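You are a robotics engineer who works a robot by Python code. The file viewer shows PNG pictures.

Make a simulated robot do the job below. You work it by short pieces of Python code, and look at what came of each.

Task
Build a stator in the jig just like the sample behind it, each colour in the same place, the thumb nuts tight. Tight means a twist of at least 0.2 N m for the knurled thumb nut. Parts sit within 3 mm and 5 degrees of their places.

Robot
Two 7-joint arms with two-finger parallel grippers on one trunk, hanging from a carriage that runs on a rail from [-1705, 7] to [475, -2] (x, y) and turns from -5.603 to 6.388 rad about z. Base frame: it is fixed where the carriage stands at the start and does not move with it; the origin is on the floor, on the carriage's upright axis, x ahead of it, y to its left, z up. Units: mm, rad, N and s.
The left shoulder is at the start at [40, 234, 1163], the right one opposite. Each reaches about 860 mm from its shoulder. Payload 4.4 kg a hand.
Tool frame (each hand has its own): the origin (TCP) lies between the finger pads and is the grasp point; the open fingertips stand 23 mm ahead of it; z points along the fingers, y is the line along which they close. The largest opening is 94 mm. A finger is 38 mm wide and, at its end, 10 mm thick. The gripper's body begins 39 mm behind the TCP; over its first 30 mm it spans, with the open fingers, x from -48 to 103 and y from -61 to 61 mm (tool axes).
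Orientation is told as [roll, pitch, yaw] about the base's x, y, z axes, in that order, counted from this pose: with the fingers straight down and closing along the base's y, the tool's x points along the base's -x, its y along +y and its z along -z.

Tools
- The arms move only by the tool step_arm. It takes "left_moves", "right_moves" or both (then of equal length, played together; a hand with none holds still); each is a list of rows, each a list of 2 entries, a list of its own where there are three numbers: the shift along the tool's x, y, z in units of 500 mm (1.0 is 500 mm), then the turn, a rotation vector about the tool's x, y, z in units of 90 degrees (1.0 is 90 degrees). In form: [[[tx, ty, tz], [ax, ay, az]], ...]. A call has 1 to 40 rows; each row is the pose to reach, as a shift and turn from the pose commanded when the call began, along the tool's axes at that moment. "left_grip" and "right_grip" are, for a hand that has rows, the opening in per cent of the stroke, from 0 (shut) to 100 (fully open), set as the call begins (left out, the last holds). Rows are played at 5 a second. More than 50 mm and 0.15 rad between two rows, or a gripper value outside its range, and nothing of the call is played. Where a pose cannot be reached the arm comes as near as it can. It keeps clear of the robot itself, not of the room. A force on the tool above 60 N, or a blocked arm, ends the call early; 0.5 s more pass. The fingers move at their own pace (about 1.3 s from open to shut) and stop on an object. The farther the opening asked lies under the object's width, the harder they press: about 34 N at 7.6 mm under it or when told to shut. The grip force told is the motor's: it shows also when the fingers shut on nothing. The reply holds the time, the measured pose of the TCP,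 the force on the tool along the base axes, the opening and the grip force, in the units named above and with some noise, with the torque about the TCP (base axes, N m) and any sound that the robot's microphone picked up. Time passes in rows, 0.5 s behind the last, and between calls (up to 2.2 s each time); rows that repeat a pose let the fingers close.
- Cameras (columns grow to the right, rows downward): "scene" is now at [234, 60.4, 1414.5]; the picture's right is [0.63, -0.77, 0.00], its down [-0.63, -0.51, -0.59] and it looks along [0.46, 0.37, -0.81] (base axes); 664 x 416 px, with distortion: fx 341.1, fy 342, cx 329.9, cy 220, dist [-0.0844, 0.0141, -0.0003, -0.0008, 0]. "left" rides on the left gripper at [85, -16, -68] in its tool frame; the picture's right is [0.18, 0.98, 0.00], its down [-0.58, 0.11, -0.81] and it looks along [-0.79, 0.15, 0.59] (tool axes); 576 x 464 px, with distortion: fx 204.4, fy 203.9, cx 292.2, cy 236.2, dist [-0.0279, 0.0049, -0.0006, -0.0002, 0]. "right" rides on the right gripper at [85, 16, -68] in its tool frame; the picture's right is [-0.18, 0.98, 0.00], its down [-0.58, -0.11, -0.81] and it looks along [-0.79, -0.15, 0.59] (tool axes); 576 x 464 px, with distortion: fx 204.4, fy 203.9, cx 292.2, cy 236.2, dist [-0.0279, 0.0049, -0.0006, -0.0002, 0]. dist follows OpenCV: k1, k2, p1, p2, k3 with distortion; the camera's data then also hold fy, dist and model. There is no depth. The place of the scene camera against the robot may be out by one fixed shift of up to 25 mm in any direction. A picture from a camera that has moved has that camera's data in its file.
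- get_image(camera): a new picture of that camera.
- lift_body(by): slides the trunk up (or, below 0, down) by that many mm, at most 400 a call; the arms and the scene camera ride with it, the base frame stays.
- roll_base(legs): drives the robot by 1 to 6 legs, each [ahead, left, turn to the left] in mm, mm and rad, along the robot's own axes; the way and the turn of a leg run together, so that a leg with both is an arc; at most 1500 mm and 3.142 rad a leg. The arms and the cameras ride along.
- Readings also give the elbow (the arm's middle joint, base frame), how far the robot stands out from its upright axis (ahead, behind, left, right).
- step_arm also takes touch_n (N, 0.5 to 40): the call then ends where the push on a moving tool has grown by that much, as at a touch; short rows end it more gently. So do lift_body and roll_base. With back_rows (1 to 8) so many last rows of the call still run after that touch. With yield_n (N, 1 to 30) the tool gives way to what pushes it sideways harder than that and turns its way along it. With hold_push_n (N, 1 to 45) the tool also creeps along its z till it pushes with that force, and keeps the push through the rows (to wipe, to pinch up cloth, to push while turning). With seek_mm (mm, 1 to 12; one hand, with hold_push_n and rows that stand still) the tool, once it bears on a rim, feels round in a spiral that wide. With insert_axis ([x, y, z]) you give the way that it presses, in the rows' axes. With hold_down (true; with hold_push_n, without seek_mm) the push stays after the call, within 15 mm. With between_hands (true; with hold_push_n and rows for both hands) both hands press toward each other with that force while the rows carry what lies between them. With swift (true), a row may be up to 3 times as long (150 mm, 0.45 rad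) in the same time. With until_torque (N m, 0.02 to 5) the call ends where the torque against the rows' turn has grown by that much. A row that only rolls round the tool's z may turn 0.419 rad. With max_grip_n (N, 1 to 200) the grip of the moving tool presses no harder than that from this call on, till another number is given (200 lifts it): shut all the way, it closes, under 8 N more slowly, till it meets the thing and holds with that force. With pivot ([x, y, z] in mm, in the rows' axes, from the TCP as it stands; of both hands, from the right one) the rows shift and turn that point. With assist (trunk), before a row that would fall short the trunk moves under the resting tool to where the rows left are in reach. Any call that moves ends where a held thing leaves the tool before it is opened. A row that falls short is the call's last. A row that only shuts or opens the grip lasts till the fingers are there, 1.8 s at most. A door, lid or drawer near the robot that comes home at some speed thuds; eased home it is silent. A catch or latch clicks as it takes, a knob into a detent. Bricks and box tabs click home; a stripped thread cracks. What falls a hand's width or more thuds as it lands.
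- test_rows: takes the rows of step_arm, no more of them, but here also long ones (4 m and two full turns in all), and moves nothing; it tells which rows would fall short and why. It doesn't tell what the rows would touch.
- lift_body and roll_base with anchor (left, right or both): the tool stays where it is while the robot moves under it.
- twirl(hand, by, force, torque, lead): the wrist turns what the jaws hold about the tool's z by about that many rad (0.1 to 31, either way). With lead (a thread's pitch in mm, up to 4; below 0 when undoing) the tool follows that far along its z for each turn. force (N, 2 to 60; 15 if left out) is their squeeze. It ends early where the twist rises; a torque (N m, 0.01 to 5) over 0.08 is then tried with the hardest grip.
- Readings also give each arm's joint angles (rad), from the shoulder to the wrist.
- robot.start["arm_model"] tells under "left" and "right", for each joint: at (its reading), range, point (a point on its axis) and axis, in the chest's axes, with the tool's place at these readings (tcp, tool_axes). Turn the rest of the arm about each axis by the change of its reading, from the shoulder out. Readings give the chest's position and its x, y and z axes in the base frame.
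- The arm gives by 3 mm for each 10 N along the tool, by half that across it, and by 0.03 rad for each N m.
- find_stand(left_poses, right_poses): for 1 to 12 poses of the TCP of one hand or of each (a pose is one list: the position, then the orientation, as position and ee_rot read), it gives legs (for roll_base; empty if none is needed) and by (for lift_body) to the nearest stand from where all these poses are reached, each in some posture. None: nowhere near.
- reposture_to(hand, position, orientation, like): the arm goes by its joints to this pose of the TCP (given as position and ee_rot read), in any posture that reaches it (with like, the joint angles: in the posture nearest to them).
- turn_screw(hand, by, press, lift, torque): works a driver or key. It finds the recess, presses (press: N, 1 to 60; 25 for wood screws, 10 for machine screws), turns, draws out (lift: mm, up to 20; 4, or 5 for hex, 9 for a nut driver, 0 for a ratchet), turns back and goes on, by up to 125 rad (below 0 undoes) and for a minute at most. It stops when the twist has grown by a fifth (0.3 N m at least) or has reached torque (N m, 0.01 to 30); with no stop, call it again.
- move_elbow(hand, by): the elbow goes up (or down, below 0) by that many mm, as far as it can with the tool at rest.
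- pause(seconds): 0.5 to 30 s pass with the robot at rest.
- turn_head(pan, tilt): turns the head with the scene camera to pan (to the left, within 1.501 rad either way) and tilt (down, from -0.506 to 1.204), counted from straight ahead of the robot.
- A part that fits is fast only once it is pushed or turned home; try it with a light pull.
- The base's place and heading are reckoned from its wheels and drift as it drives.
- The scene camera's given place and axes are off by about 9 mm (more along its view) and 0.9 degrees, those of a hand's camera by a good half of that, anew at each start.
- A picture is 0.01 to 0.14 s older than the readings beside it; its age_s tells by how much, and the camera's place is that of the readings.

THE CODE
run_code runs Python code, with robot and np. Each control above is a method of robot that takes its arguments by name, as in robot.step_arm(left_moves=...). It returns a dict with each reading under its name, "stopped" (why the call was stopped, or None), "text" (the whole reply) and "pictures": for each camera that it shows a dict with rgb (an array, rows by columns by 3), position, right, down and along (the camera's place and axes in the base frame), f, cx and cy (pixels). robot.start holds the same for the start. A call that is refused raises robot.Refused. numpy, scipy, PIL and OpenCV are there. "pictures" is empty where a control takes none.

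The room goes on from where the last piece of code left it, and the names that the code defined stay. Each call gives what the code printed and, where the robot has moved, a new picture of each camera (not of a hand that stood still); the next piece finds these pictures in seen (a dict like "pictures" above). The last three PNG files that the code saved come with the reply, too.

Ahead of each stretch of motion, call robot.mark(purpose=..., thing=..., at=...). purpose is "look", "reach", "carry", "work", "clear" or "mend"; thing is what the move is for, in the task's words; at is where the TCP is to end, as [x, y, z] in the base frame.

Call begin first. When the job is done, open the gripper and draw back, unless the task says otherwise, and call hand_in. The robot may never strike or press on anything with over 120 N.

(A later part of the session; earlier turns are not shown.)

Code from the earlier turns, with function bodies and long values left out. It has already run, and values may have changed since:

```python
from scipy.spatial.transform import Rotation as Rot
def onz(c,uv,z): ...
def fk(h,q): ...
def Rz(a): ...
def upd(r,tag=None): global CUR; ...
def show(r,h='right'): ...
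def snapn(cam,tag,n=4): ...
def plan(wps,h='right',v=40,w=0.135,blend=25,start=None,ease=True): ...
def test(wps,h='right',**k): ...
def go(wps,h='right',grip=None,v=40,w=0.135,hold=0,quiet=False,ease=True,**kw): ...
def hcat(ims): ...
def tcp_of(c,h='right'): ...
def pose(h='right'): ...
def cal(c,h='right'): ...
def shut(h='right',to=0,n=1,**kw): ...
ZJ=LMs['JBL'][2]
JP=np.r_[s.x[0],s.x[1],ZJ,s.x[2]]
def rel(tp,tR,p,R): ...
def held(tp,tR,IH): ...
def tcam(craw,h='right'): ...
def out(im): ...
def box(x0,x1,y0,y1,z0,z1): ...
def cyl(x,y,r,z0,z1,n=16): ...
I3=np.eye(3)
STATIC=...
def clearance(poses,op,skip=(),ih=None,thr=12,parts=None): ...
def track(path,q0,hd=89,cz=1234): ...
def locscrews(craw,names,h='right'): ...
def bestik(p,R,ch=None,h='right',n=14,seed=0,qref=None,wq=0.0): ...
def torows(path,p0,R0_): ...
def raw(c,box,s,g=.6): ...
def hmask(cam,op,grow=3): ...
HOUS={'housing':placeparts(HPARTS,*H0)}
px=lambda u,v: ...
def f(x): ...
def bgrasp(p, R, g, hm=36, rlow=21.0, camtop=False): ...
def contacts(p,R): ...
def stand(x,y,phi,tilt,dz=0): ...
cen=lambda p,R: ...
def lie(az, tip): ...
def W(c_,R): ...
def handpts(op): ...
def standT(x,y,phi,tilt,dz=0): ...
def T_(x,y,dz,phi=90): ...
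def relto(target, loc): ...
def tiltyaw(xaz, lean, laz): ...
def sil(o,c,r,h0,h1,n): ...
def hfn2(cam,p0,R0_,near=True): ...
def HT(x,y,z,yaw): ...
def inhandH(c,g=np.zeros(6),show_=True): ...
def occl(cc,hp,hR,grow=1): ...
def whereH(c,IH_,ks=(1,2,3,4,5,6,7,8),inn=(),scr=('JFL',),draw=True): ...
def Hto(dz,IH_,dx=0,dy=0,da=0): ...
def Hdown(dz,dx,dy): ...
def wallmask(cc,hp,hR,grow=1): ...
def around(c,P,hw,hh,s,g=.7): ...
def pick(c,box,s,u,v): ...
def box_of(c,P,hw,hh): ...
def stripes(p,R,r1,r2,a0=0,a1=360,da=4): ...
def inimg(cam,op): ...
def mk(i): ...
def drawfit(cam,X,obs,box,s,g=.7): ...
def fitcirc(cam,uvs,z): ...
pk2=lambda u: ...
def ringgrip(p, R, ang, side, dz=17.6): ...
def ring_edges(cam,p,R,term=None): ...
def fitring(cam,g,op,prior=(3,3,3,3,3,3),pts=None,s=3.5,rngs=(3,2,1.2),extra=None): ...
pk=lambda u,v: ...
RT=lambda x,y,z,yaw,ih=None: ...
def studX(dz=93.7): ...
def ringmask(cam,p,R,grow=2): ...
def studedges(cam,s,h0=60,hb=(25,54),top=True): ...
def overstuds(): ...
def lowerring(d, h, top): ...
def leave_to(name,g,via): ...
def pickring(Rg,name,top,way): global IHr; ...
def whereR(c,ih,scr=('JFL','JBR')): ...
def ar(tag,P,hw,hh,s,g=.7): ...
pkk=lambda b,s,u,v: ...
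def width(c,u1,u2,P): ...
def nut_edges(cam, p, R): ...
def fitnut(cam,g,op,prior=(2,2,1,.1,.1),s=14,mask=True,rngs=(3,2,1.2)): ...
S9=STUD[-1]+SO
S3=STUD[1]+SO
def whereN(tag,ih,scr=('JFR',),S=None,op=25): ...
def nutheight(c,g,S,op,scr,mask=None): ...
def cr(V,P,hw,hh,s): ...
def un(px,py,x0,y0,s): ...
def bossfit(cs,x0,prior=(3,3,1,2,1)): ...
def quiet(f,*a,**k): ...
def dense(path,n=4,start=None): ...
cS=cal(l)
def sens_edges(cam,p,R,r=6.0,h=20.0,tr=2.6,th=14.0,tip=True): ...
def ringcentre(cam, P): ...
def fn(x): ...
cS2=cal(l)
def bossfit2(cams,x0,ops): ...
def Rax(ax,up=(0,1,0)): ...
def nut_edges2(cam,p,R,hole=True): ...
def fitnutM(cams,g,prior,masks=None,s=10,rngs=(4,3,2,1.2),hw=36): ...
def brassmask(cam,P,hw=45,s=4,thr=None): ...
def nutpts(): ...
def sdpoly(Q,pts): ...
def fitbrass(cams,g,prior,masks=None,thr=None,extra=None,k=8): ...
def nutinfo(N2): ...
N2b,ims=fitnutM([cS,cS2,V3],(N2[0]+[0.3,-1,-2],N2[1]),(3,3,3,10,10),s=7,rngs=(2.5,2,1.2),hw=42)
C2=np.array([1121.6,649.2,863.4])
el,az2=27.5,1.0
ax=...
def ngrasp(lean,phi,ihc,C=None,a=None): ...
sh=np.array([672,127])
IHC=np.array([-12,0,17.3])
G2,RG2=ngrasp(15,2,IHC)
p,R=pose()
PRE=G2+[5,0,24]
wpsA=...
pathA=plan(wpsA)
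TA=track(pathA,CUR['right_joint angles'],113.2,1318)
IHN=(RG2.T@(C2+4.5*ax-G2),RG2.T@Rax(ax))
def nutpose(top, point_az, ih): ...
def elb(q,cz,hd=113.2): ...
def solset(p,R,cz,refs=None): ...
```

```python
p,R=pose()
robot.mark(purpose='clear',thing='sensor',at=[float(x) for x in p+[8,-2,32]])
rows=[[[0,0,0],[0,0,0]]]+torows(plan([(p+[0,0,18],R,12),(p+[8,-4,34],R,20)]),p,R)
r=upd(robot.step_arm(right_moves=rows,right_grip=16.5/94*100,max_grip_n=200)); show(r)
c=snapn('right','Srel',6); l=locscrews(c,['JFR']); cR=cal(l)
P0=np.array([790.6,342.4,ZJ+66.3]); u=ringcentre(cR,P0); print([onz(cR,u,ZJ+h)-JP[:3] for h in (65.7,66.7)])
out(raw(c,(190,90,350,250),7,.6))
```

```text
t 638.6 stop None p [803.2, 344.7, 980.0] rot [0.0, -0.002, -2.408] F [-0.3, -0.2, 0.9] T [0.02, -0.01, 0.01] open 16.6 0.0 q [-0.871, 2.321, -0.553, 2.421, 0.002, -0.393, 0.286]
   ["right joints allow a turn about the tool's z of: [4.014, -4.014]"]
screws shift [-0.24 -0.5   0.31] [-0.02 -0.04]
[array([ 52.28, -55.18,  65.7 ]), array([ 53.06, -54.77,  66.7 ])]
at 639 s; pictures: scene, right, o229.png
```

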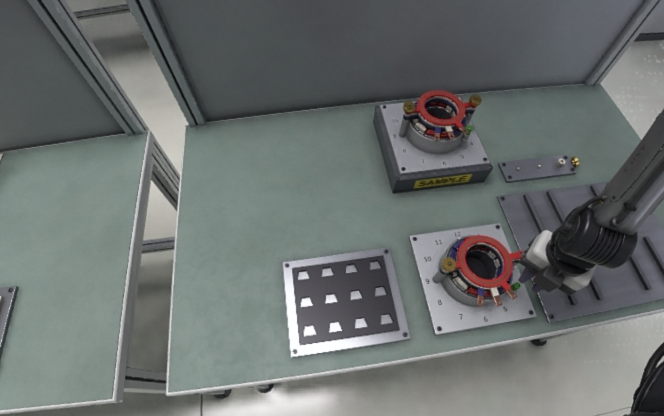

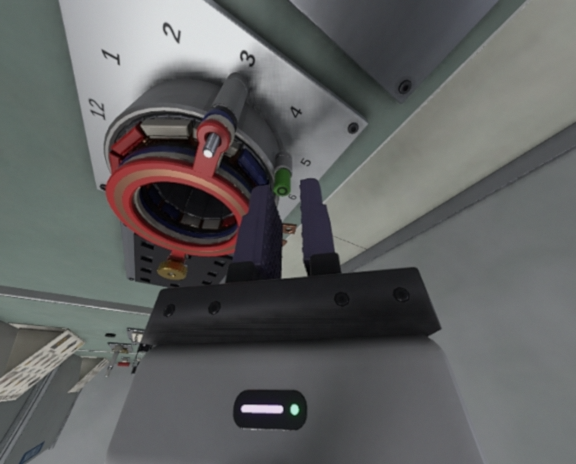

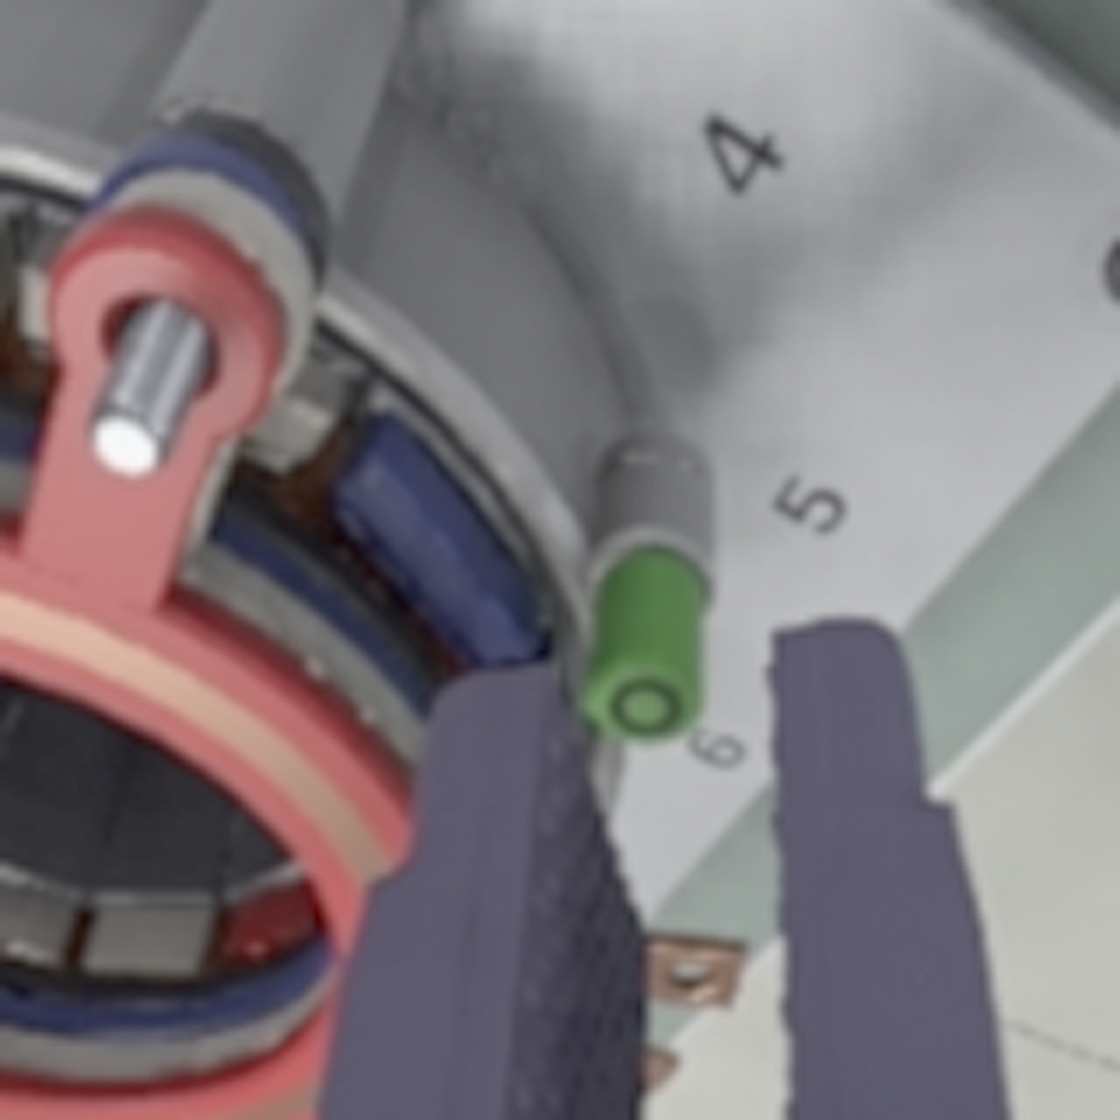

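```python
p,R=pose()
wpsA=[(p+[50,0,24],tiltyaw(38,0,0)),(np.array([1000,480,1030]),tiltyaw(18,7,181)),(PRE+[0,0,120],RG2,30)]
pathA=plan(wpsA); test(wpsA); clearance(dense(pathA,3),36,thr=20)
robot.mark(purpose='reach',thing='thumb nut (second)',at=[float(x) for x in G2])
r=go(wpsA,grip=36); print(r['right_elbow'],r['chest position'])
```

```text
16 rows: every row is in reach
{('finger', 'stack'): (14.7, 0), ('finger', 'housing'): (18.3, 2)}
t 644.9 stop None p [1133.8, 649.7, 1026.5] rot [-0.033, 0.259, -3.116] F [-0.8, -0.5, -0.5] T [-0.03, -0.04, -0.01] open 35.5 0.0 q [0.536, 1.278, -0.436, 0.696, 1.08, -1.34, -1.876]
   ["right joints allow a turn about the tool's z of: [5.061, -1.047]"]
[965.1, 346.9, 1227.6] [471.2, -0.6, 1318.1]
at 645 s; pictures: scene, right
```

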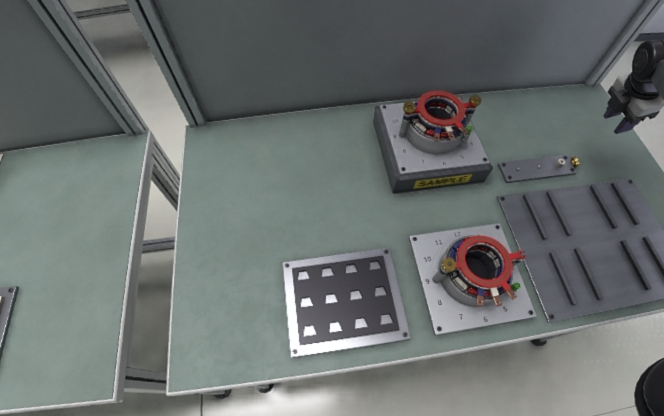

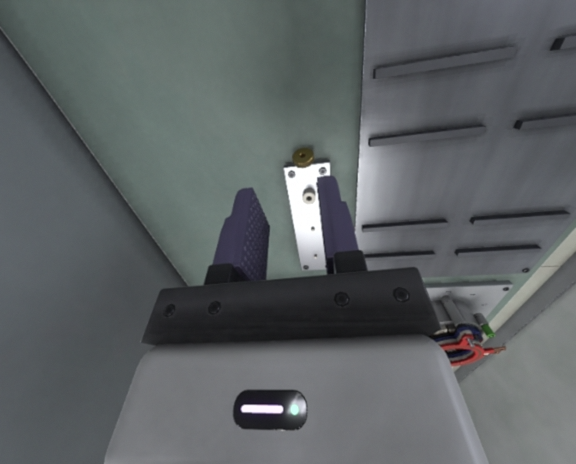

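```python
r=upd(robot.lift_body(by=-120)); show(r); print(r['right_elbow'],r['chest position'])
c=snapn('right','N2pre',6); l=locscrews(c,['NBR']); cN=cal(l)
out(raw(c,(225,140,355,260),9,.6))
```

```text
t 647.1 stop None p [1133.8, 650.2, 907.4] rot [-0.033, 0.262, -3.112] F [0.0, 0.2, -1.2] T [-0.02, 0.0, -0.03] open 35.5 0.1 q [0.529, 1.271, -0.412, 0.695, 1.061, -1.344, -1.881]
[962.0, 346.7, 1107.1] [470.4, -2.1, 1198.9]
screws shift [ 0.91 -0.46 -0.79] [-0.03  0.09]
at 647 s; pictures: scene, right, left, o230.png
```

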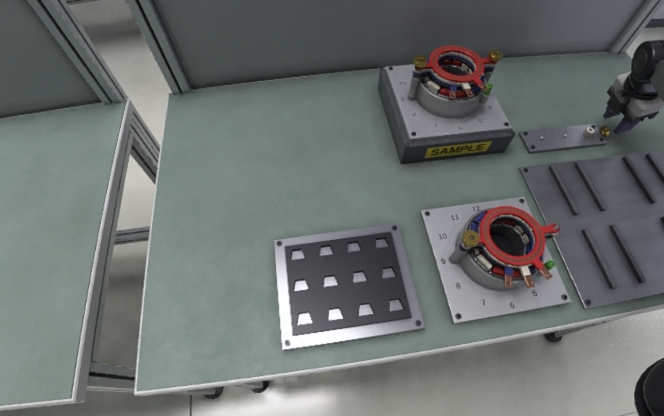

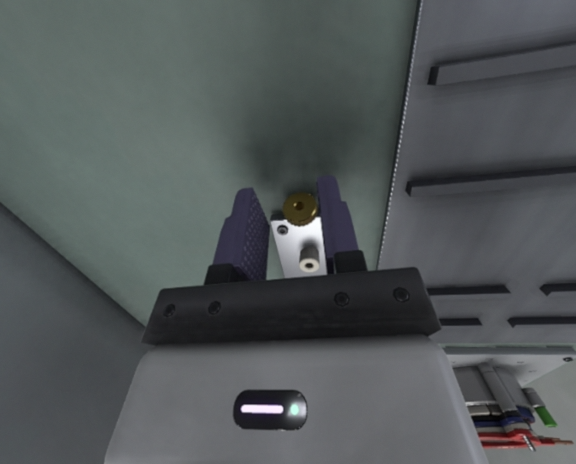

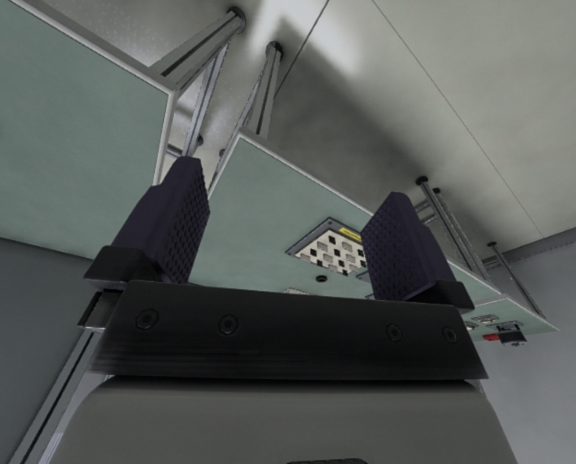

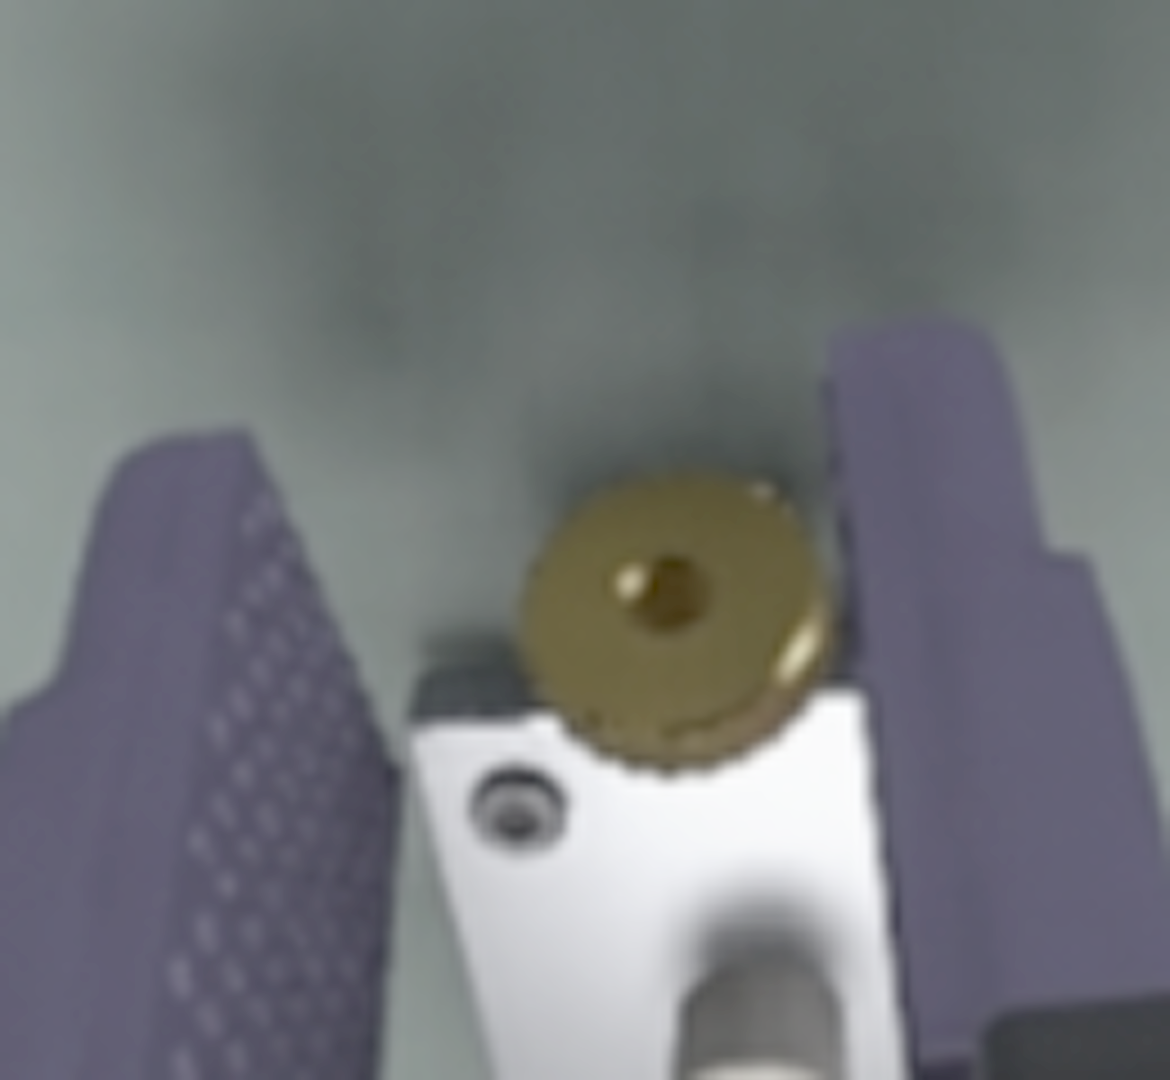

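```python
uh=un(668,594,225,140,9); print('hole ray at z',onz(cN,uh,865.5))
g=(onz(cN,uh,865.5),Rax(ax))
Na,ims=fitnutM([cN],g,(2,3,1.5,6,6),s=14,rngs=(3,2,1.2),hw=26,masks=[hmask(cN,35.5,1)]); nutinfo(Na)
Nb,ims2=fitnutM([cN,cS,cS2],((g[0]+N2b[0])/2,Rax(ax)),(3,3,3,10,10),s=7,rngs=(3,2,1.2),hw=42,masks=[hmask(cN,35.5,1),None,None]); nutinfo(Nb)
out(hcat(ims)); out(hcat(ims2))
print(onz(cN,un(410,728,225,140,9),859.5),onz(cN,un(850,688,225,140,9),859.5))
```

```text
hole ray at z [1127.21  647.21  865.5 ]
edgefit [ 0.94  0.21 -1.12 -3.67  5.27] n 41 med|r| 0.21
edgefit [ 1.46  0.31 -1.95 -2.19  4.41] n 42 med|r| 0.14
centre [1122.16  647.42  861.23] axis [0.92 0.05 0.39] el 23.054478210209727 az 3.3434006374954537
lowest 847.7797877753495 collar min x 1111.133008261938
edgefit [ 2.29 -0.56 -1.75 -1.86 -1.94] n 132 med|r| 0.21
edgefit [ 2.34 -0.59 -1.78 -1.84 -2.  ] n 133 med|r| 0.21
centre [1121.88  647.51  860.76] axis [0.87 0.05 0.49] el 29.472540725864913 az 3.1308019855747555
lowest 847.5732160411221 collar min x 1110.6431703770395
[1112.26  673.15  859.5 ] [1112.62  633.22  859.5 ]
at 647 s; pictures: o231.png, o232.png
```

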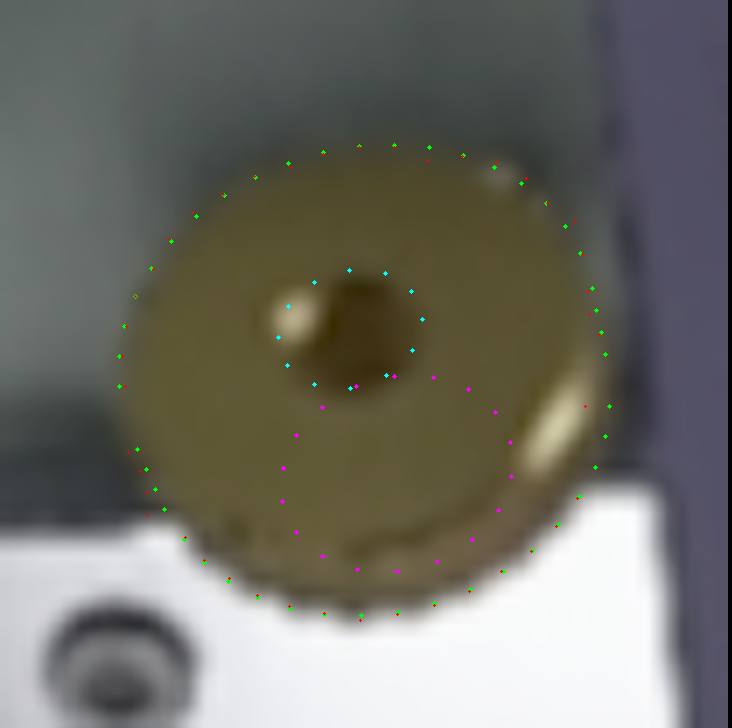

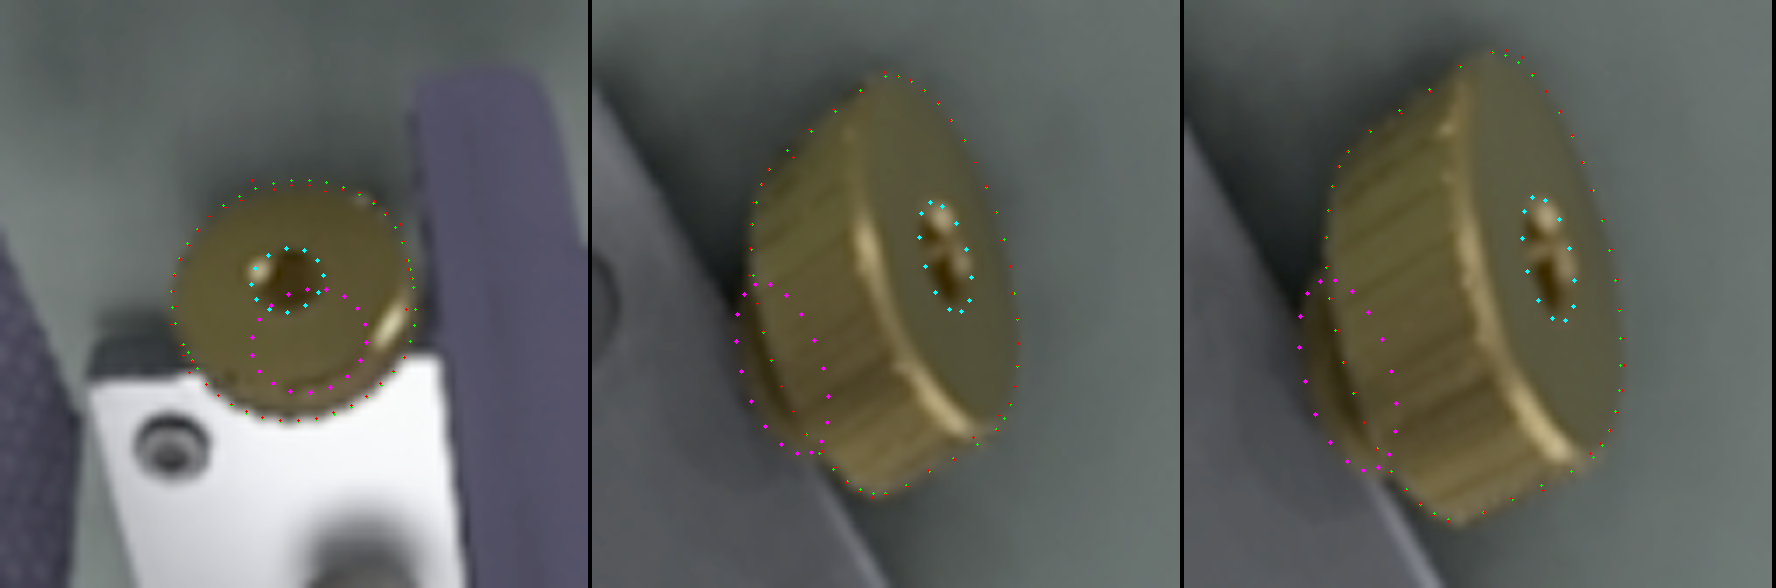

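```python
C2=np.array([1122.5,647.4,862.3]); el,az2=27.5,1.5
ax=np.array([np.cos(np.radians(el))*np.cos(np.radians(az2)),np.cos(np.radians(el))*np.sin(np.radians(az2)),np.sin(np.radians(el))])
IHC=np.array([-10.7,0.2,17.0]); G2,RG2=ngrasp(15,2,IHC); clearance([(G2,RG2)],35.5,thr=10)
tp,tR=relto((G2,RG2),tcp_of(l)); p,R=pose(); print(tp-p)
r=go([(tp+[2.5,0,14],tR,6),(tp,tR,4)],touch_n=3)
c=snapn('right','N2at',6); l=locscrews(c,['NBR']); cN2=cal(l)
Nc,ims=fitnutM([cN2],(C2+4.5*ax,Rax(ax)),(2,2,1.5,4,4),s=14,rngs=(3,2,1.2),hw=30,masks=[hmask(cN2,35.5,1)]); Cc,_=nutinfo(Nc); print(rel(*tcp_of(l),Cc,I3)[0], tcp_of(l)[0]-G2)
out(hcat([ims[0],raw(c,(235,160,355,280),7,.6)]))
```

```text
{('finger', 'table'): (3.8, 0), ('finger', 'small'): (1.5, 0)}
[ -4.52  -2.32 -24.99]
t 648.9 stop None p [1130.1, 647.3, 882.0] rot [-0.033, 0.262, -3.112] F [1.0, 0.3, 0.4] T [0.0, 0.04, 0.0] open 35.5 0.0 q [0.49, 1.246, -0.41, 0.688, 1.066, -1.3, -1.868]
   ["right joints allow a turn about the tool's z of: [5.061, -1.047]"]
screws shift [ 1.24  1.85 -0.44] [0.13 0.07]
edgefit [ 0.37 -1.11 -1.09 -4.39  2.63] n 43 med|r| 0.19
edgefit [ 0.34 -1.18 -1.01 -5.71  2.66] n 44 med|r| 0.18
centre [1121.78  646.2   861.55] axis [0.9  0.12 0.42] el 24.628747632859625 az 7.744104073703656
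lowest 848.150291978267 collar min x 1110.6609285308036
[-11.89  -0.44  18.34] [ 0.09 -1.91  0.83]
at 649 s; pictures: scene, right, o233.png
```

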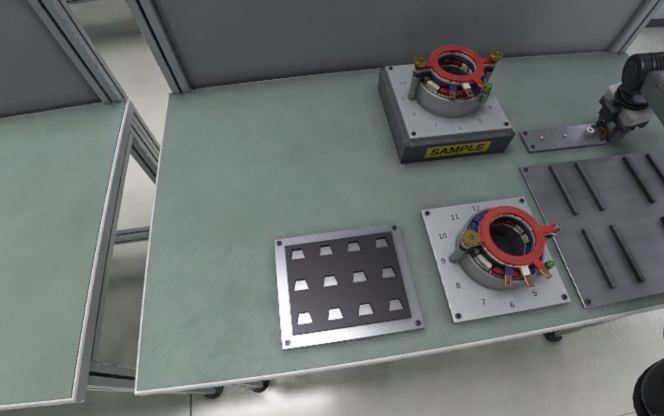

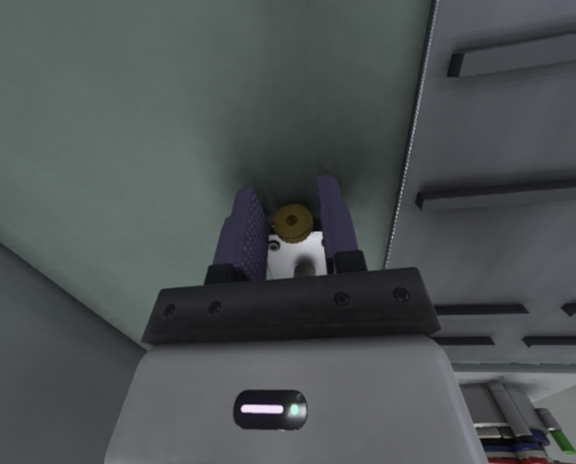

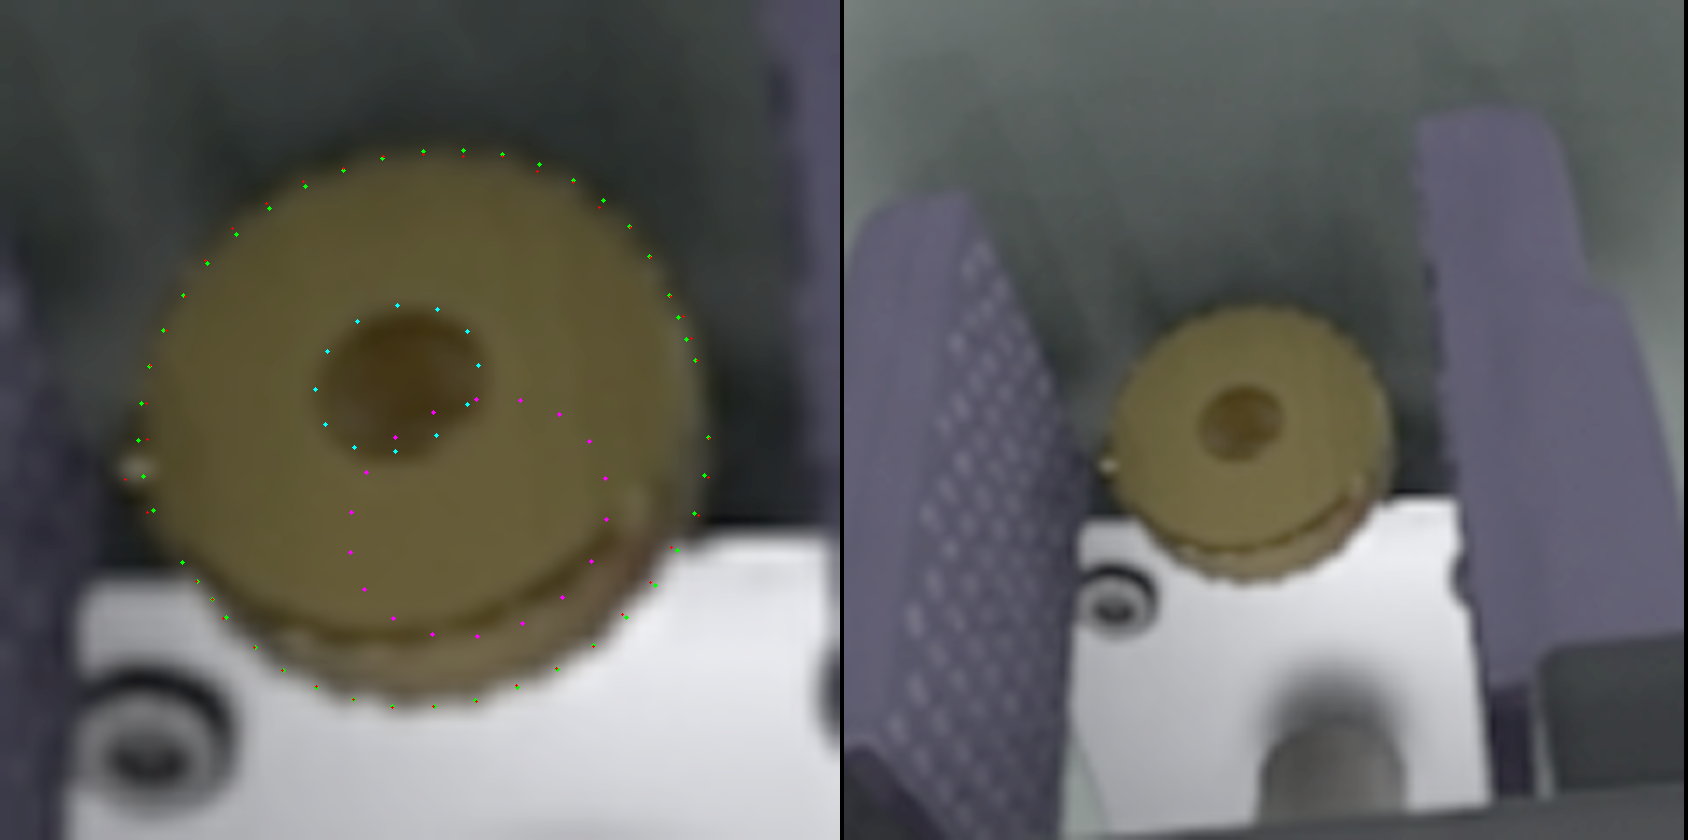

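```python
r=shut(max_grip_n=32)
c=snapn('right','N2grip',6)
IHN0=rel(*tcp_of(l),*Nc)
ih,ims=fitnutM([tcam(c)],IHN0,(2,2,2,6,6),s=14,rngs=(3,2,1.2),hw=30,masks=[hmask(cal(c),25,1)]); print(ih[0]-4.5*ih[1][:,2],ih[1][:,2])
out(hcat([ims[0],raw(c,(235,160,355,280),7,.6)]))
```

```text
t 649.8 stop None p [1130.1, 647.4, 882.0] rot [-0.033, 0.262, -3.112] F [0.7, 0.4, -0.4] T [0.02, 0.01, 0.01] open 23.0 33.9 q [0.49, 1.246, -0.41, 0.688, 1.066, -1.3, -1.868]
   ["right joints allow a turn about the tool's z of: [5.061, -1.047]"]
edgefit [ 0.29 -0.28 -0.8   4.   -1.52] n 22 med|r| 0.1
edgefit [ 0.41 -0.17 -1.01  5.01 -1.94] n 22 med|r| 0.05
[-12.79  -0.15  18.9 ] [ 0.98 -0.02 -0.2 ]
at 650 s; pictures: scene, right, o234.png
```

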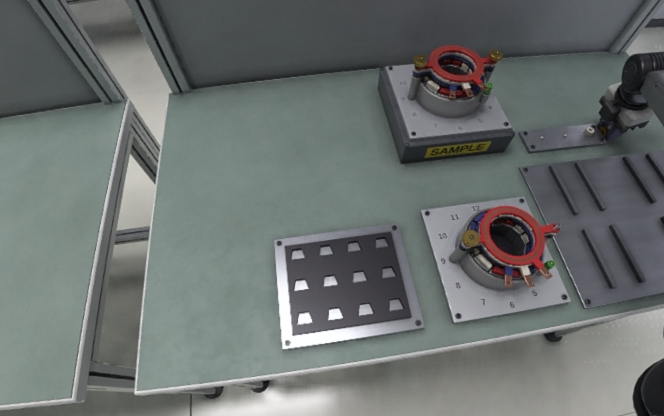

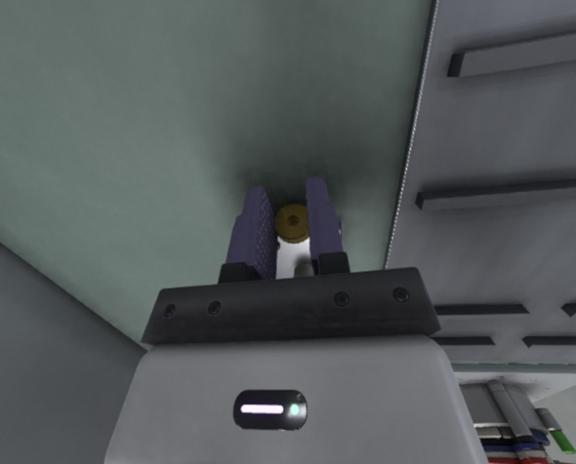

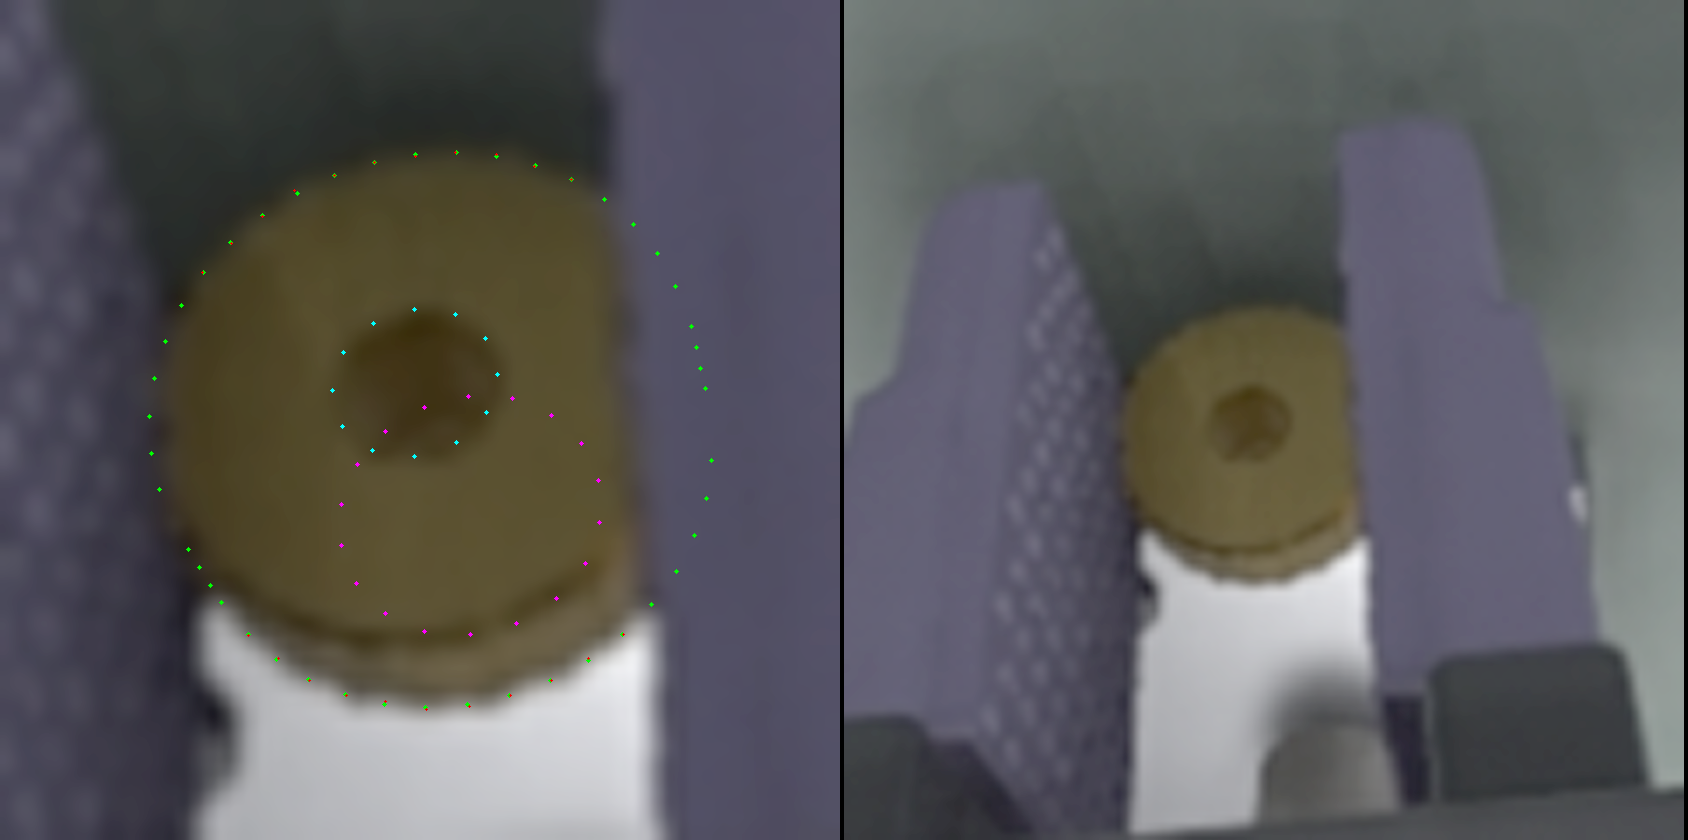

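```python
ihc=np.array([-12.0,0.0,18.2]); aih=np.array([np.cos(np.radians(12.5)),0,-np.sin(np.radians(12.5))])
IHN=(ihc+4.5*aih,Rax(aih))
p,R=pose(); q0=np.array(CUR['right_joint angles']); CZ=1198.9
def fkw(q): a,b,_=fk('right',q); Rh=Rz(np.radians(113.2)); return Rh@a+[470.4,-2.1,CZ],Rh@b
def desc(p,R):
    top,Rn=held(p,R,IHN); return np.r_[top,np.degrees(np.arccos(Rn[2,2])),np.degrees(np.arctan2(R[1,2],R[0,2])),np.degrees(np.arccos(-R[2,2]))]
q1_=np.array([-0.04,2.01,-1.44,2.26,-1.82,-1.21,-0.22])
for t in np.linspace(0,1,9): print(np.round(desc(*fkw(q0+(q1_-q0)*t))))
for paz in (135,150):
    Pi,Ri=nutpose(np.r_[S3[:2],ZJ+94.5+14+28],paz,IHN)
    w=[(p+[4,-3,22],R,12),nutpose([1075,545,935],35,IHN),nutpose([960,450,975],85,IHN),(Pi,Ri)]
    pa=plan(w); T=track(pa,q0,113.2,CZ); print(T[::3]); print(T[-1]); test(w); clearance(dense(pa,2),24,thr=25)
```

```text
[1125.  648.  863.   62.    9.   15.]
[1175.  640.  910.   35.    1.   43.]
[1190.  650.  965.   12.   10.   68.]
[1165.  667. 1007.   15.   25.   88.]
[1107.  674. 1021.   28.   46.  100.]
[1029.  655. 1007.   33.   71.  101.]
[948. 598. 979.  29.  94.  94.]
[875. 507. 958.  17. 115.  85.]
[811. 398. 962.   0. 135.  78.]
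[[   0.49    1.25   -0.41    0.69    1.07   -1.31   -1.87    0.   1098.5 ]
 [   0.16    1.47   -0.46    1.05    1.21   -1.14   -1.61    0.06 1154.32]
 [   0.01    1.75   -0.75    1.5     0.86   -0.93   -1.02    0.03 1243.84]
 [  -0.02    1.81   -0.89    1.77    0.33   -1.15   -0.64    0.01 1265.32]
 [  -0.09    1.88   -1.03    1.98   -0.06   -1.37   -0.44    0.01 1284.91]
 [  -0.14    2.     -1.22    2.17   -0.53   -1.4    -0.24    0.01 1326.9 ]
 [  -0.22    2.07   -1.36    2.26   -1.01   -1.48   -0.16    0.01 1347.68]
 [  -0.29    2.11   -1.36    2.29   -1.4    -1.49   -0.18    0.   1356.5 ]
 [  -0.34    2.15   -1.3     2.31   -1.73   -1.43   -0.21    0.   1366.55]]
[  -0.35    2.16   -1.29    2.32   -1.77   -1.42   -0.21    0.   1367.82]
26 rows: every row is in reach
{('finger', 'table'): (6.2, 0), ('finger', 'small'): (3.6, 0), ('finger', 'ringplate'): (21.3, 11), ('finger', 'stand'): (21.4, 10), ('finger', 'housing'): (24.4, 46)}
[[   0.49    1.25   -0.41    0.69    1.07   -1.31   -1.87    0.   1098.5 ]
 [   0.16    1.47   -0.46    1.05    1.21   -1.14   -1.61    0.06 1154.3 ]
 [   0.01    1.75   -0.75    1.5     0.86   -0.93   -1.02    0.03 1243.82]
 [  -0.02    1.81   -0.89    1.77    0.33   -1.15   -0.64    0.01 1265.31]
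 [  -0.09    1.88   -1.03    1.97   -0.06   -1.37   -0.44    0.01 1284.86]
 [  -0.14    2.     -1.22    2.17   -0.53   -1.4    -0.24    0.01 1326.87]
 [  -0.22    2.07   -1.36    2.25   -1.01   -1.48   -0.15    0.01 1347.52]
 [  -0.29    2.11   -1.37    2.23   -1.41   -1.49   -0.13    0.   1354.92]
 [  -0.35    2.14   -1.31    2.2    -1.76   -1.46   -0.12    0.   1362.79]
 [  -0.4     2.18   -1.22    2.19   -2.     -1.42   -0.1     0.   1369.37]]
[  -0.4     2.18   -1.22    2.19   -2.     -1.42   -0.1     0.   1369.37]
28 rows: every row is in reach
{('finger', 'table'): (6.2, 0), ('finger', 'small'): (3.6, 0), ('finger', 'ringplate'): (21.3, 11), ('finger', 'stand'): (21.4, 10), ('finger', 'housing'): (24.1, 48)}
at 650 s; pictures: scene
```

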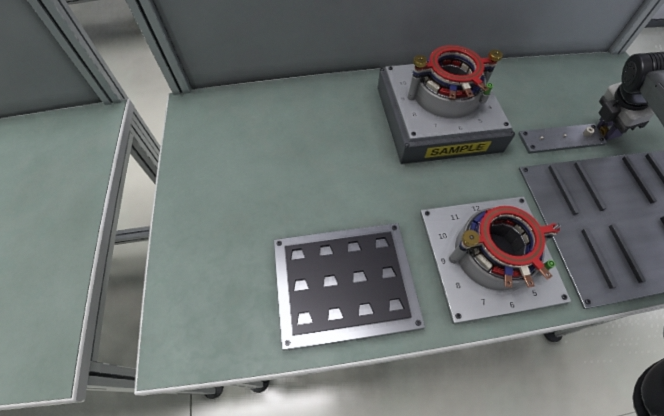

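```python
w=[(p+[4,-3,24],R,10),nutpose([1068,520,920],38,IHN)]
pa=plan(w); clearance(dense(pa,3),24,thr=22); print([np.round(held(a,A,IHN)[0]).tolist() for a,A in pa])
robot.mark(purpose='carry',thing='thumb nut (second)',at=[float(x) for x in nutpose(np.r_[S3[:2],ZJ+99.5],135,IHN)[0]])
r=go(w); print(r['right_elbow'])
c=snapn('right','N2up',6)
ih,ims=fitnutM([tcam(c)],IHN,(2,2,2,6,6),s=14,rngs=(3,2,1.2),hw=30,masks=[hmask(cal(c),23,0)]); print(ih[0]-4.5*ih[1][:,2],ih[1][:,2])
out(hcat([ims[0],raw(c,(235,160,355,280),7,.6)]))
```

```text
{('finger', 'table'): (5.3, 0), ('finger', 'small'): (3.4, 0), ('finger', 'stand'): (21.1, 16), ('finger', 'ringplate'): (18.2, 18)}
[[1127.0, 647.0, 866.0], [1129.0, 646.0, 874.0], [1130.0, 645.0, 883.0], [1127.0, 637.0, 888.0], [1121.0, 624.0, 891.0], [1115.0, 611.0, 894.0], [1109.0, 598.0, 897.0], [1103.0, 586.0, 900.0], [1097.0, 573.0, 904.0], [1090.0, 560.0, 907.0], [1083.0, 548.0, 911.0], [1077.0, 535.0, 915.0], [1070.0, 524.0, 919.0], [1068.0, 520.0, 920.0]]
t 653.2 stop None p [1055.3, 510.5, 932.3] rot [-0.005, 1.346, -2.48] F [-0.4, -0.7, 0.2] T [0.02, 0.02, -0.01] open 23.0 34.2 q [-0.18, 1.841, -0.962, 1.939, 0.002, -1.407, -0.415]
   ["right joints allow a turn about the tool's z of: [3.665, -3.316]"]
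[997.1, 301.1, 1265.7]
edgefit [-0.41 -0.01 -0.5   0.49 -1.71] n 23 med|r| 0.12
edgefit [-0.45 -0.03 -0.56  0.56 -1.71] n 23 med|r| 0.11
[-12.45  -0.03  18.76] [ 0.98 -0.01 -0.19]
at 653 s; pictures: scene, right, o235.png
```

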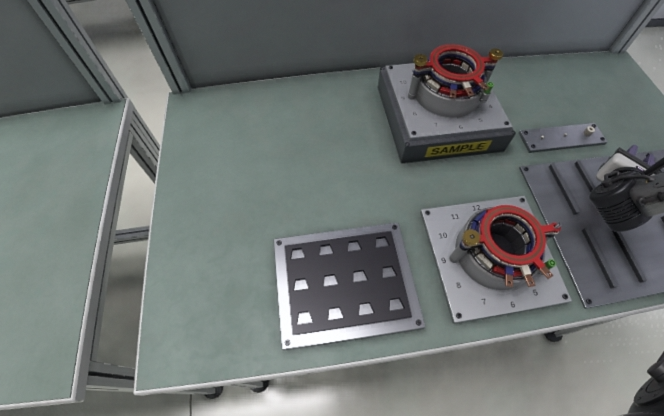

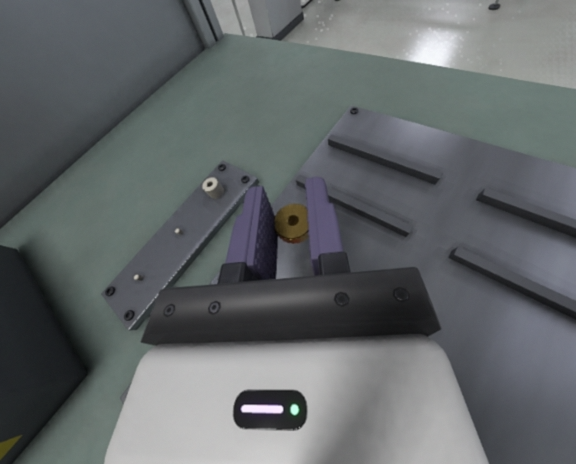

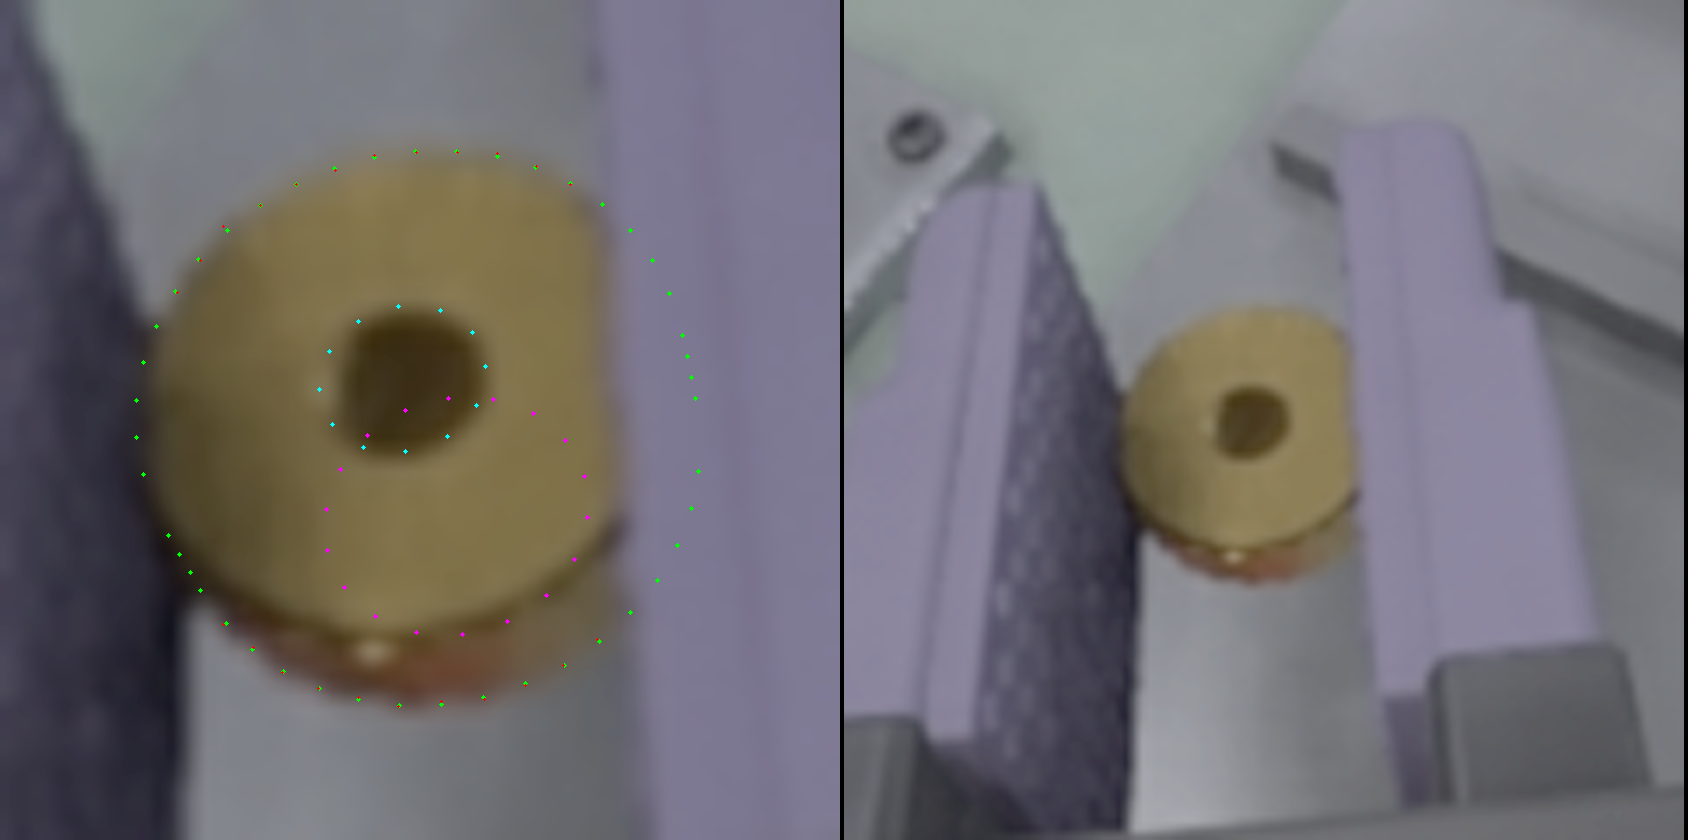

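```python
PAZ=140
Pi,Ri=nutpose(np.r_[S3[:2],ZJ+94.5+14+30],PAZ,IHN)
w=[nutpose([965,455,975],88,IHN),(Pi,Ri)]
pa=plan(w); T=track(pa,CUR['right_joint angles'],113.2,CZ); print(T[::3]); test(w); clearance(dense(pa,2),24,thr=30)
r=go(w,w=0.125); print(r['right_elbow'])
c=snapn('right','N2ov',8)
out(raw(c,(215,150,375,290),8,.6))
```

```text
[[  -0.19    1.86   -0.98    1.96   -0.04   -1.4    -0.39    0.   1274.97]
 [  -0.24    1.99   -1.15    2.13   -0.47   -1.41   -0.2     0.01 1317.42]
 [  -0.31    2.08   -1.29    2.21   -0.94   -1.49   -0.09    0.01 1343.97]
 [  -0.38    2.12   -1.32    2.24   -1.35   -1.54   -0.12    0.   1353.31]
 [  -0.44    2.17   -1.27    2.26   -1.7    -1.51   -0.17    0.   1363.01]]
15 rows: every row is in reach
{('finger', 'housing'): (26.1, 24)}
t 656.7 stop None p [827.3, 385.4, 1011.7] rot [0.004, 1.352, -0.692] F [-0.3, -0.1, 0.2] T [-0.02, -0.02, -0.02] open 23.0 34.3 q [-0.473, 2.196, -1.227, 2.276, -1.824, -1.496, -0.192]
   ["right joints allow a turn about the tool's z of: [3.142, -2.793]"]
[926.2, 343.9, 1365.4]
at 657 s; pictures: scene, right, o236.png
```

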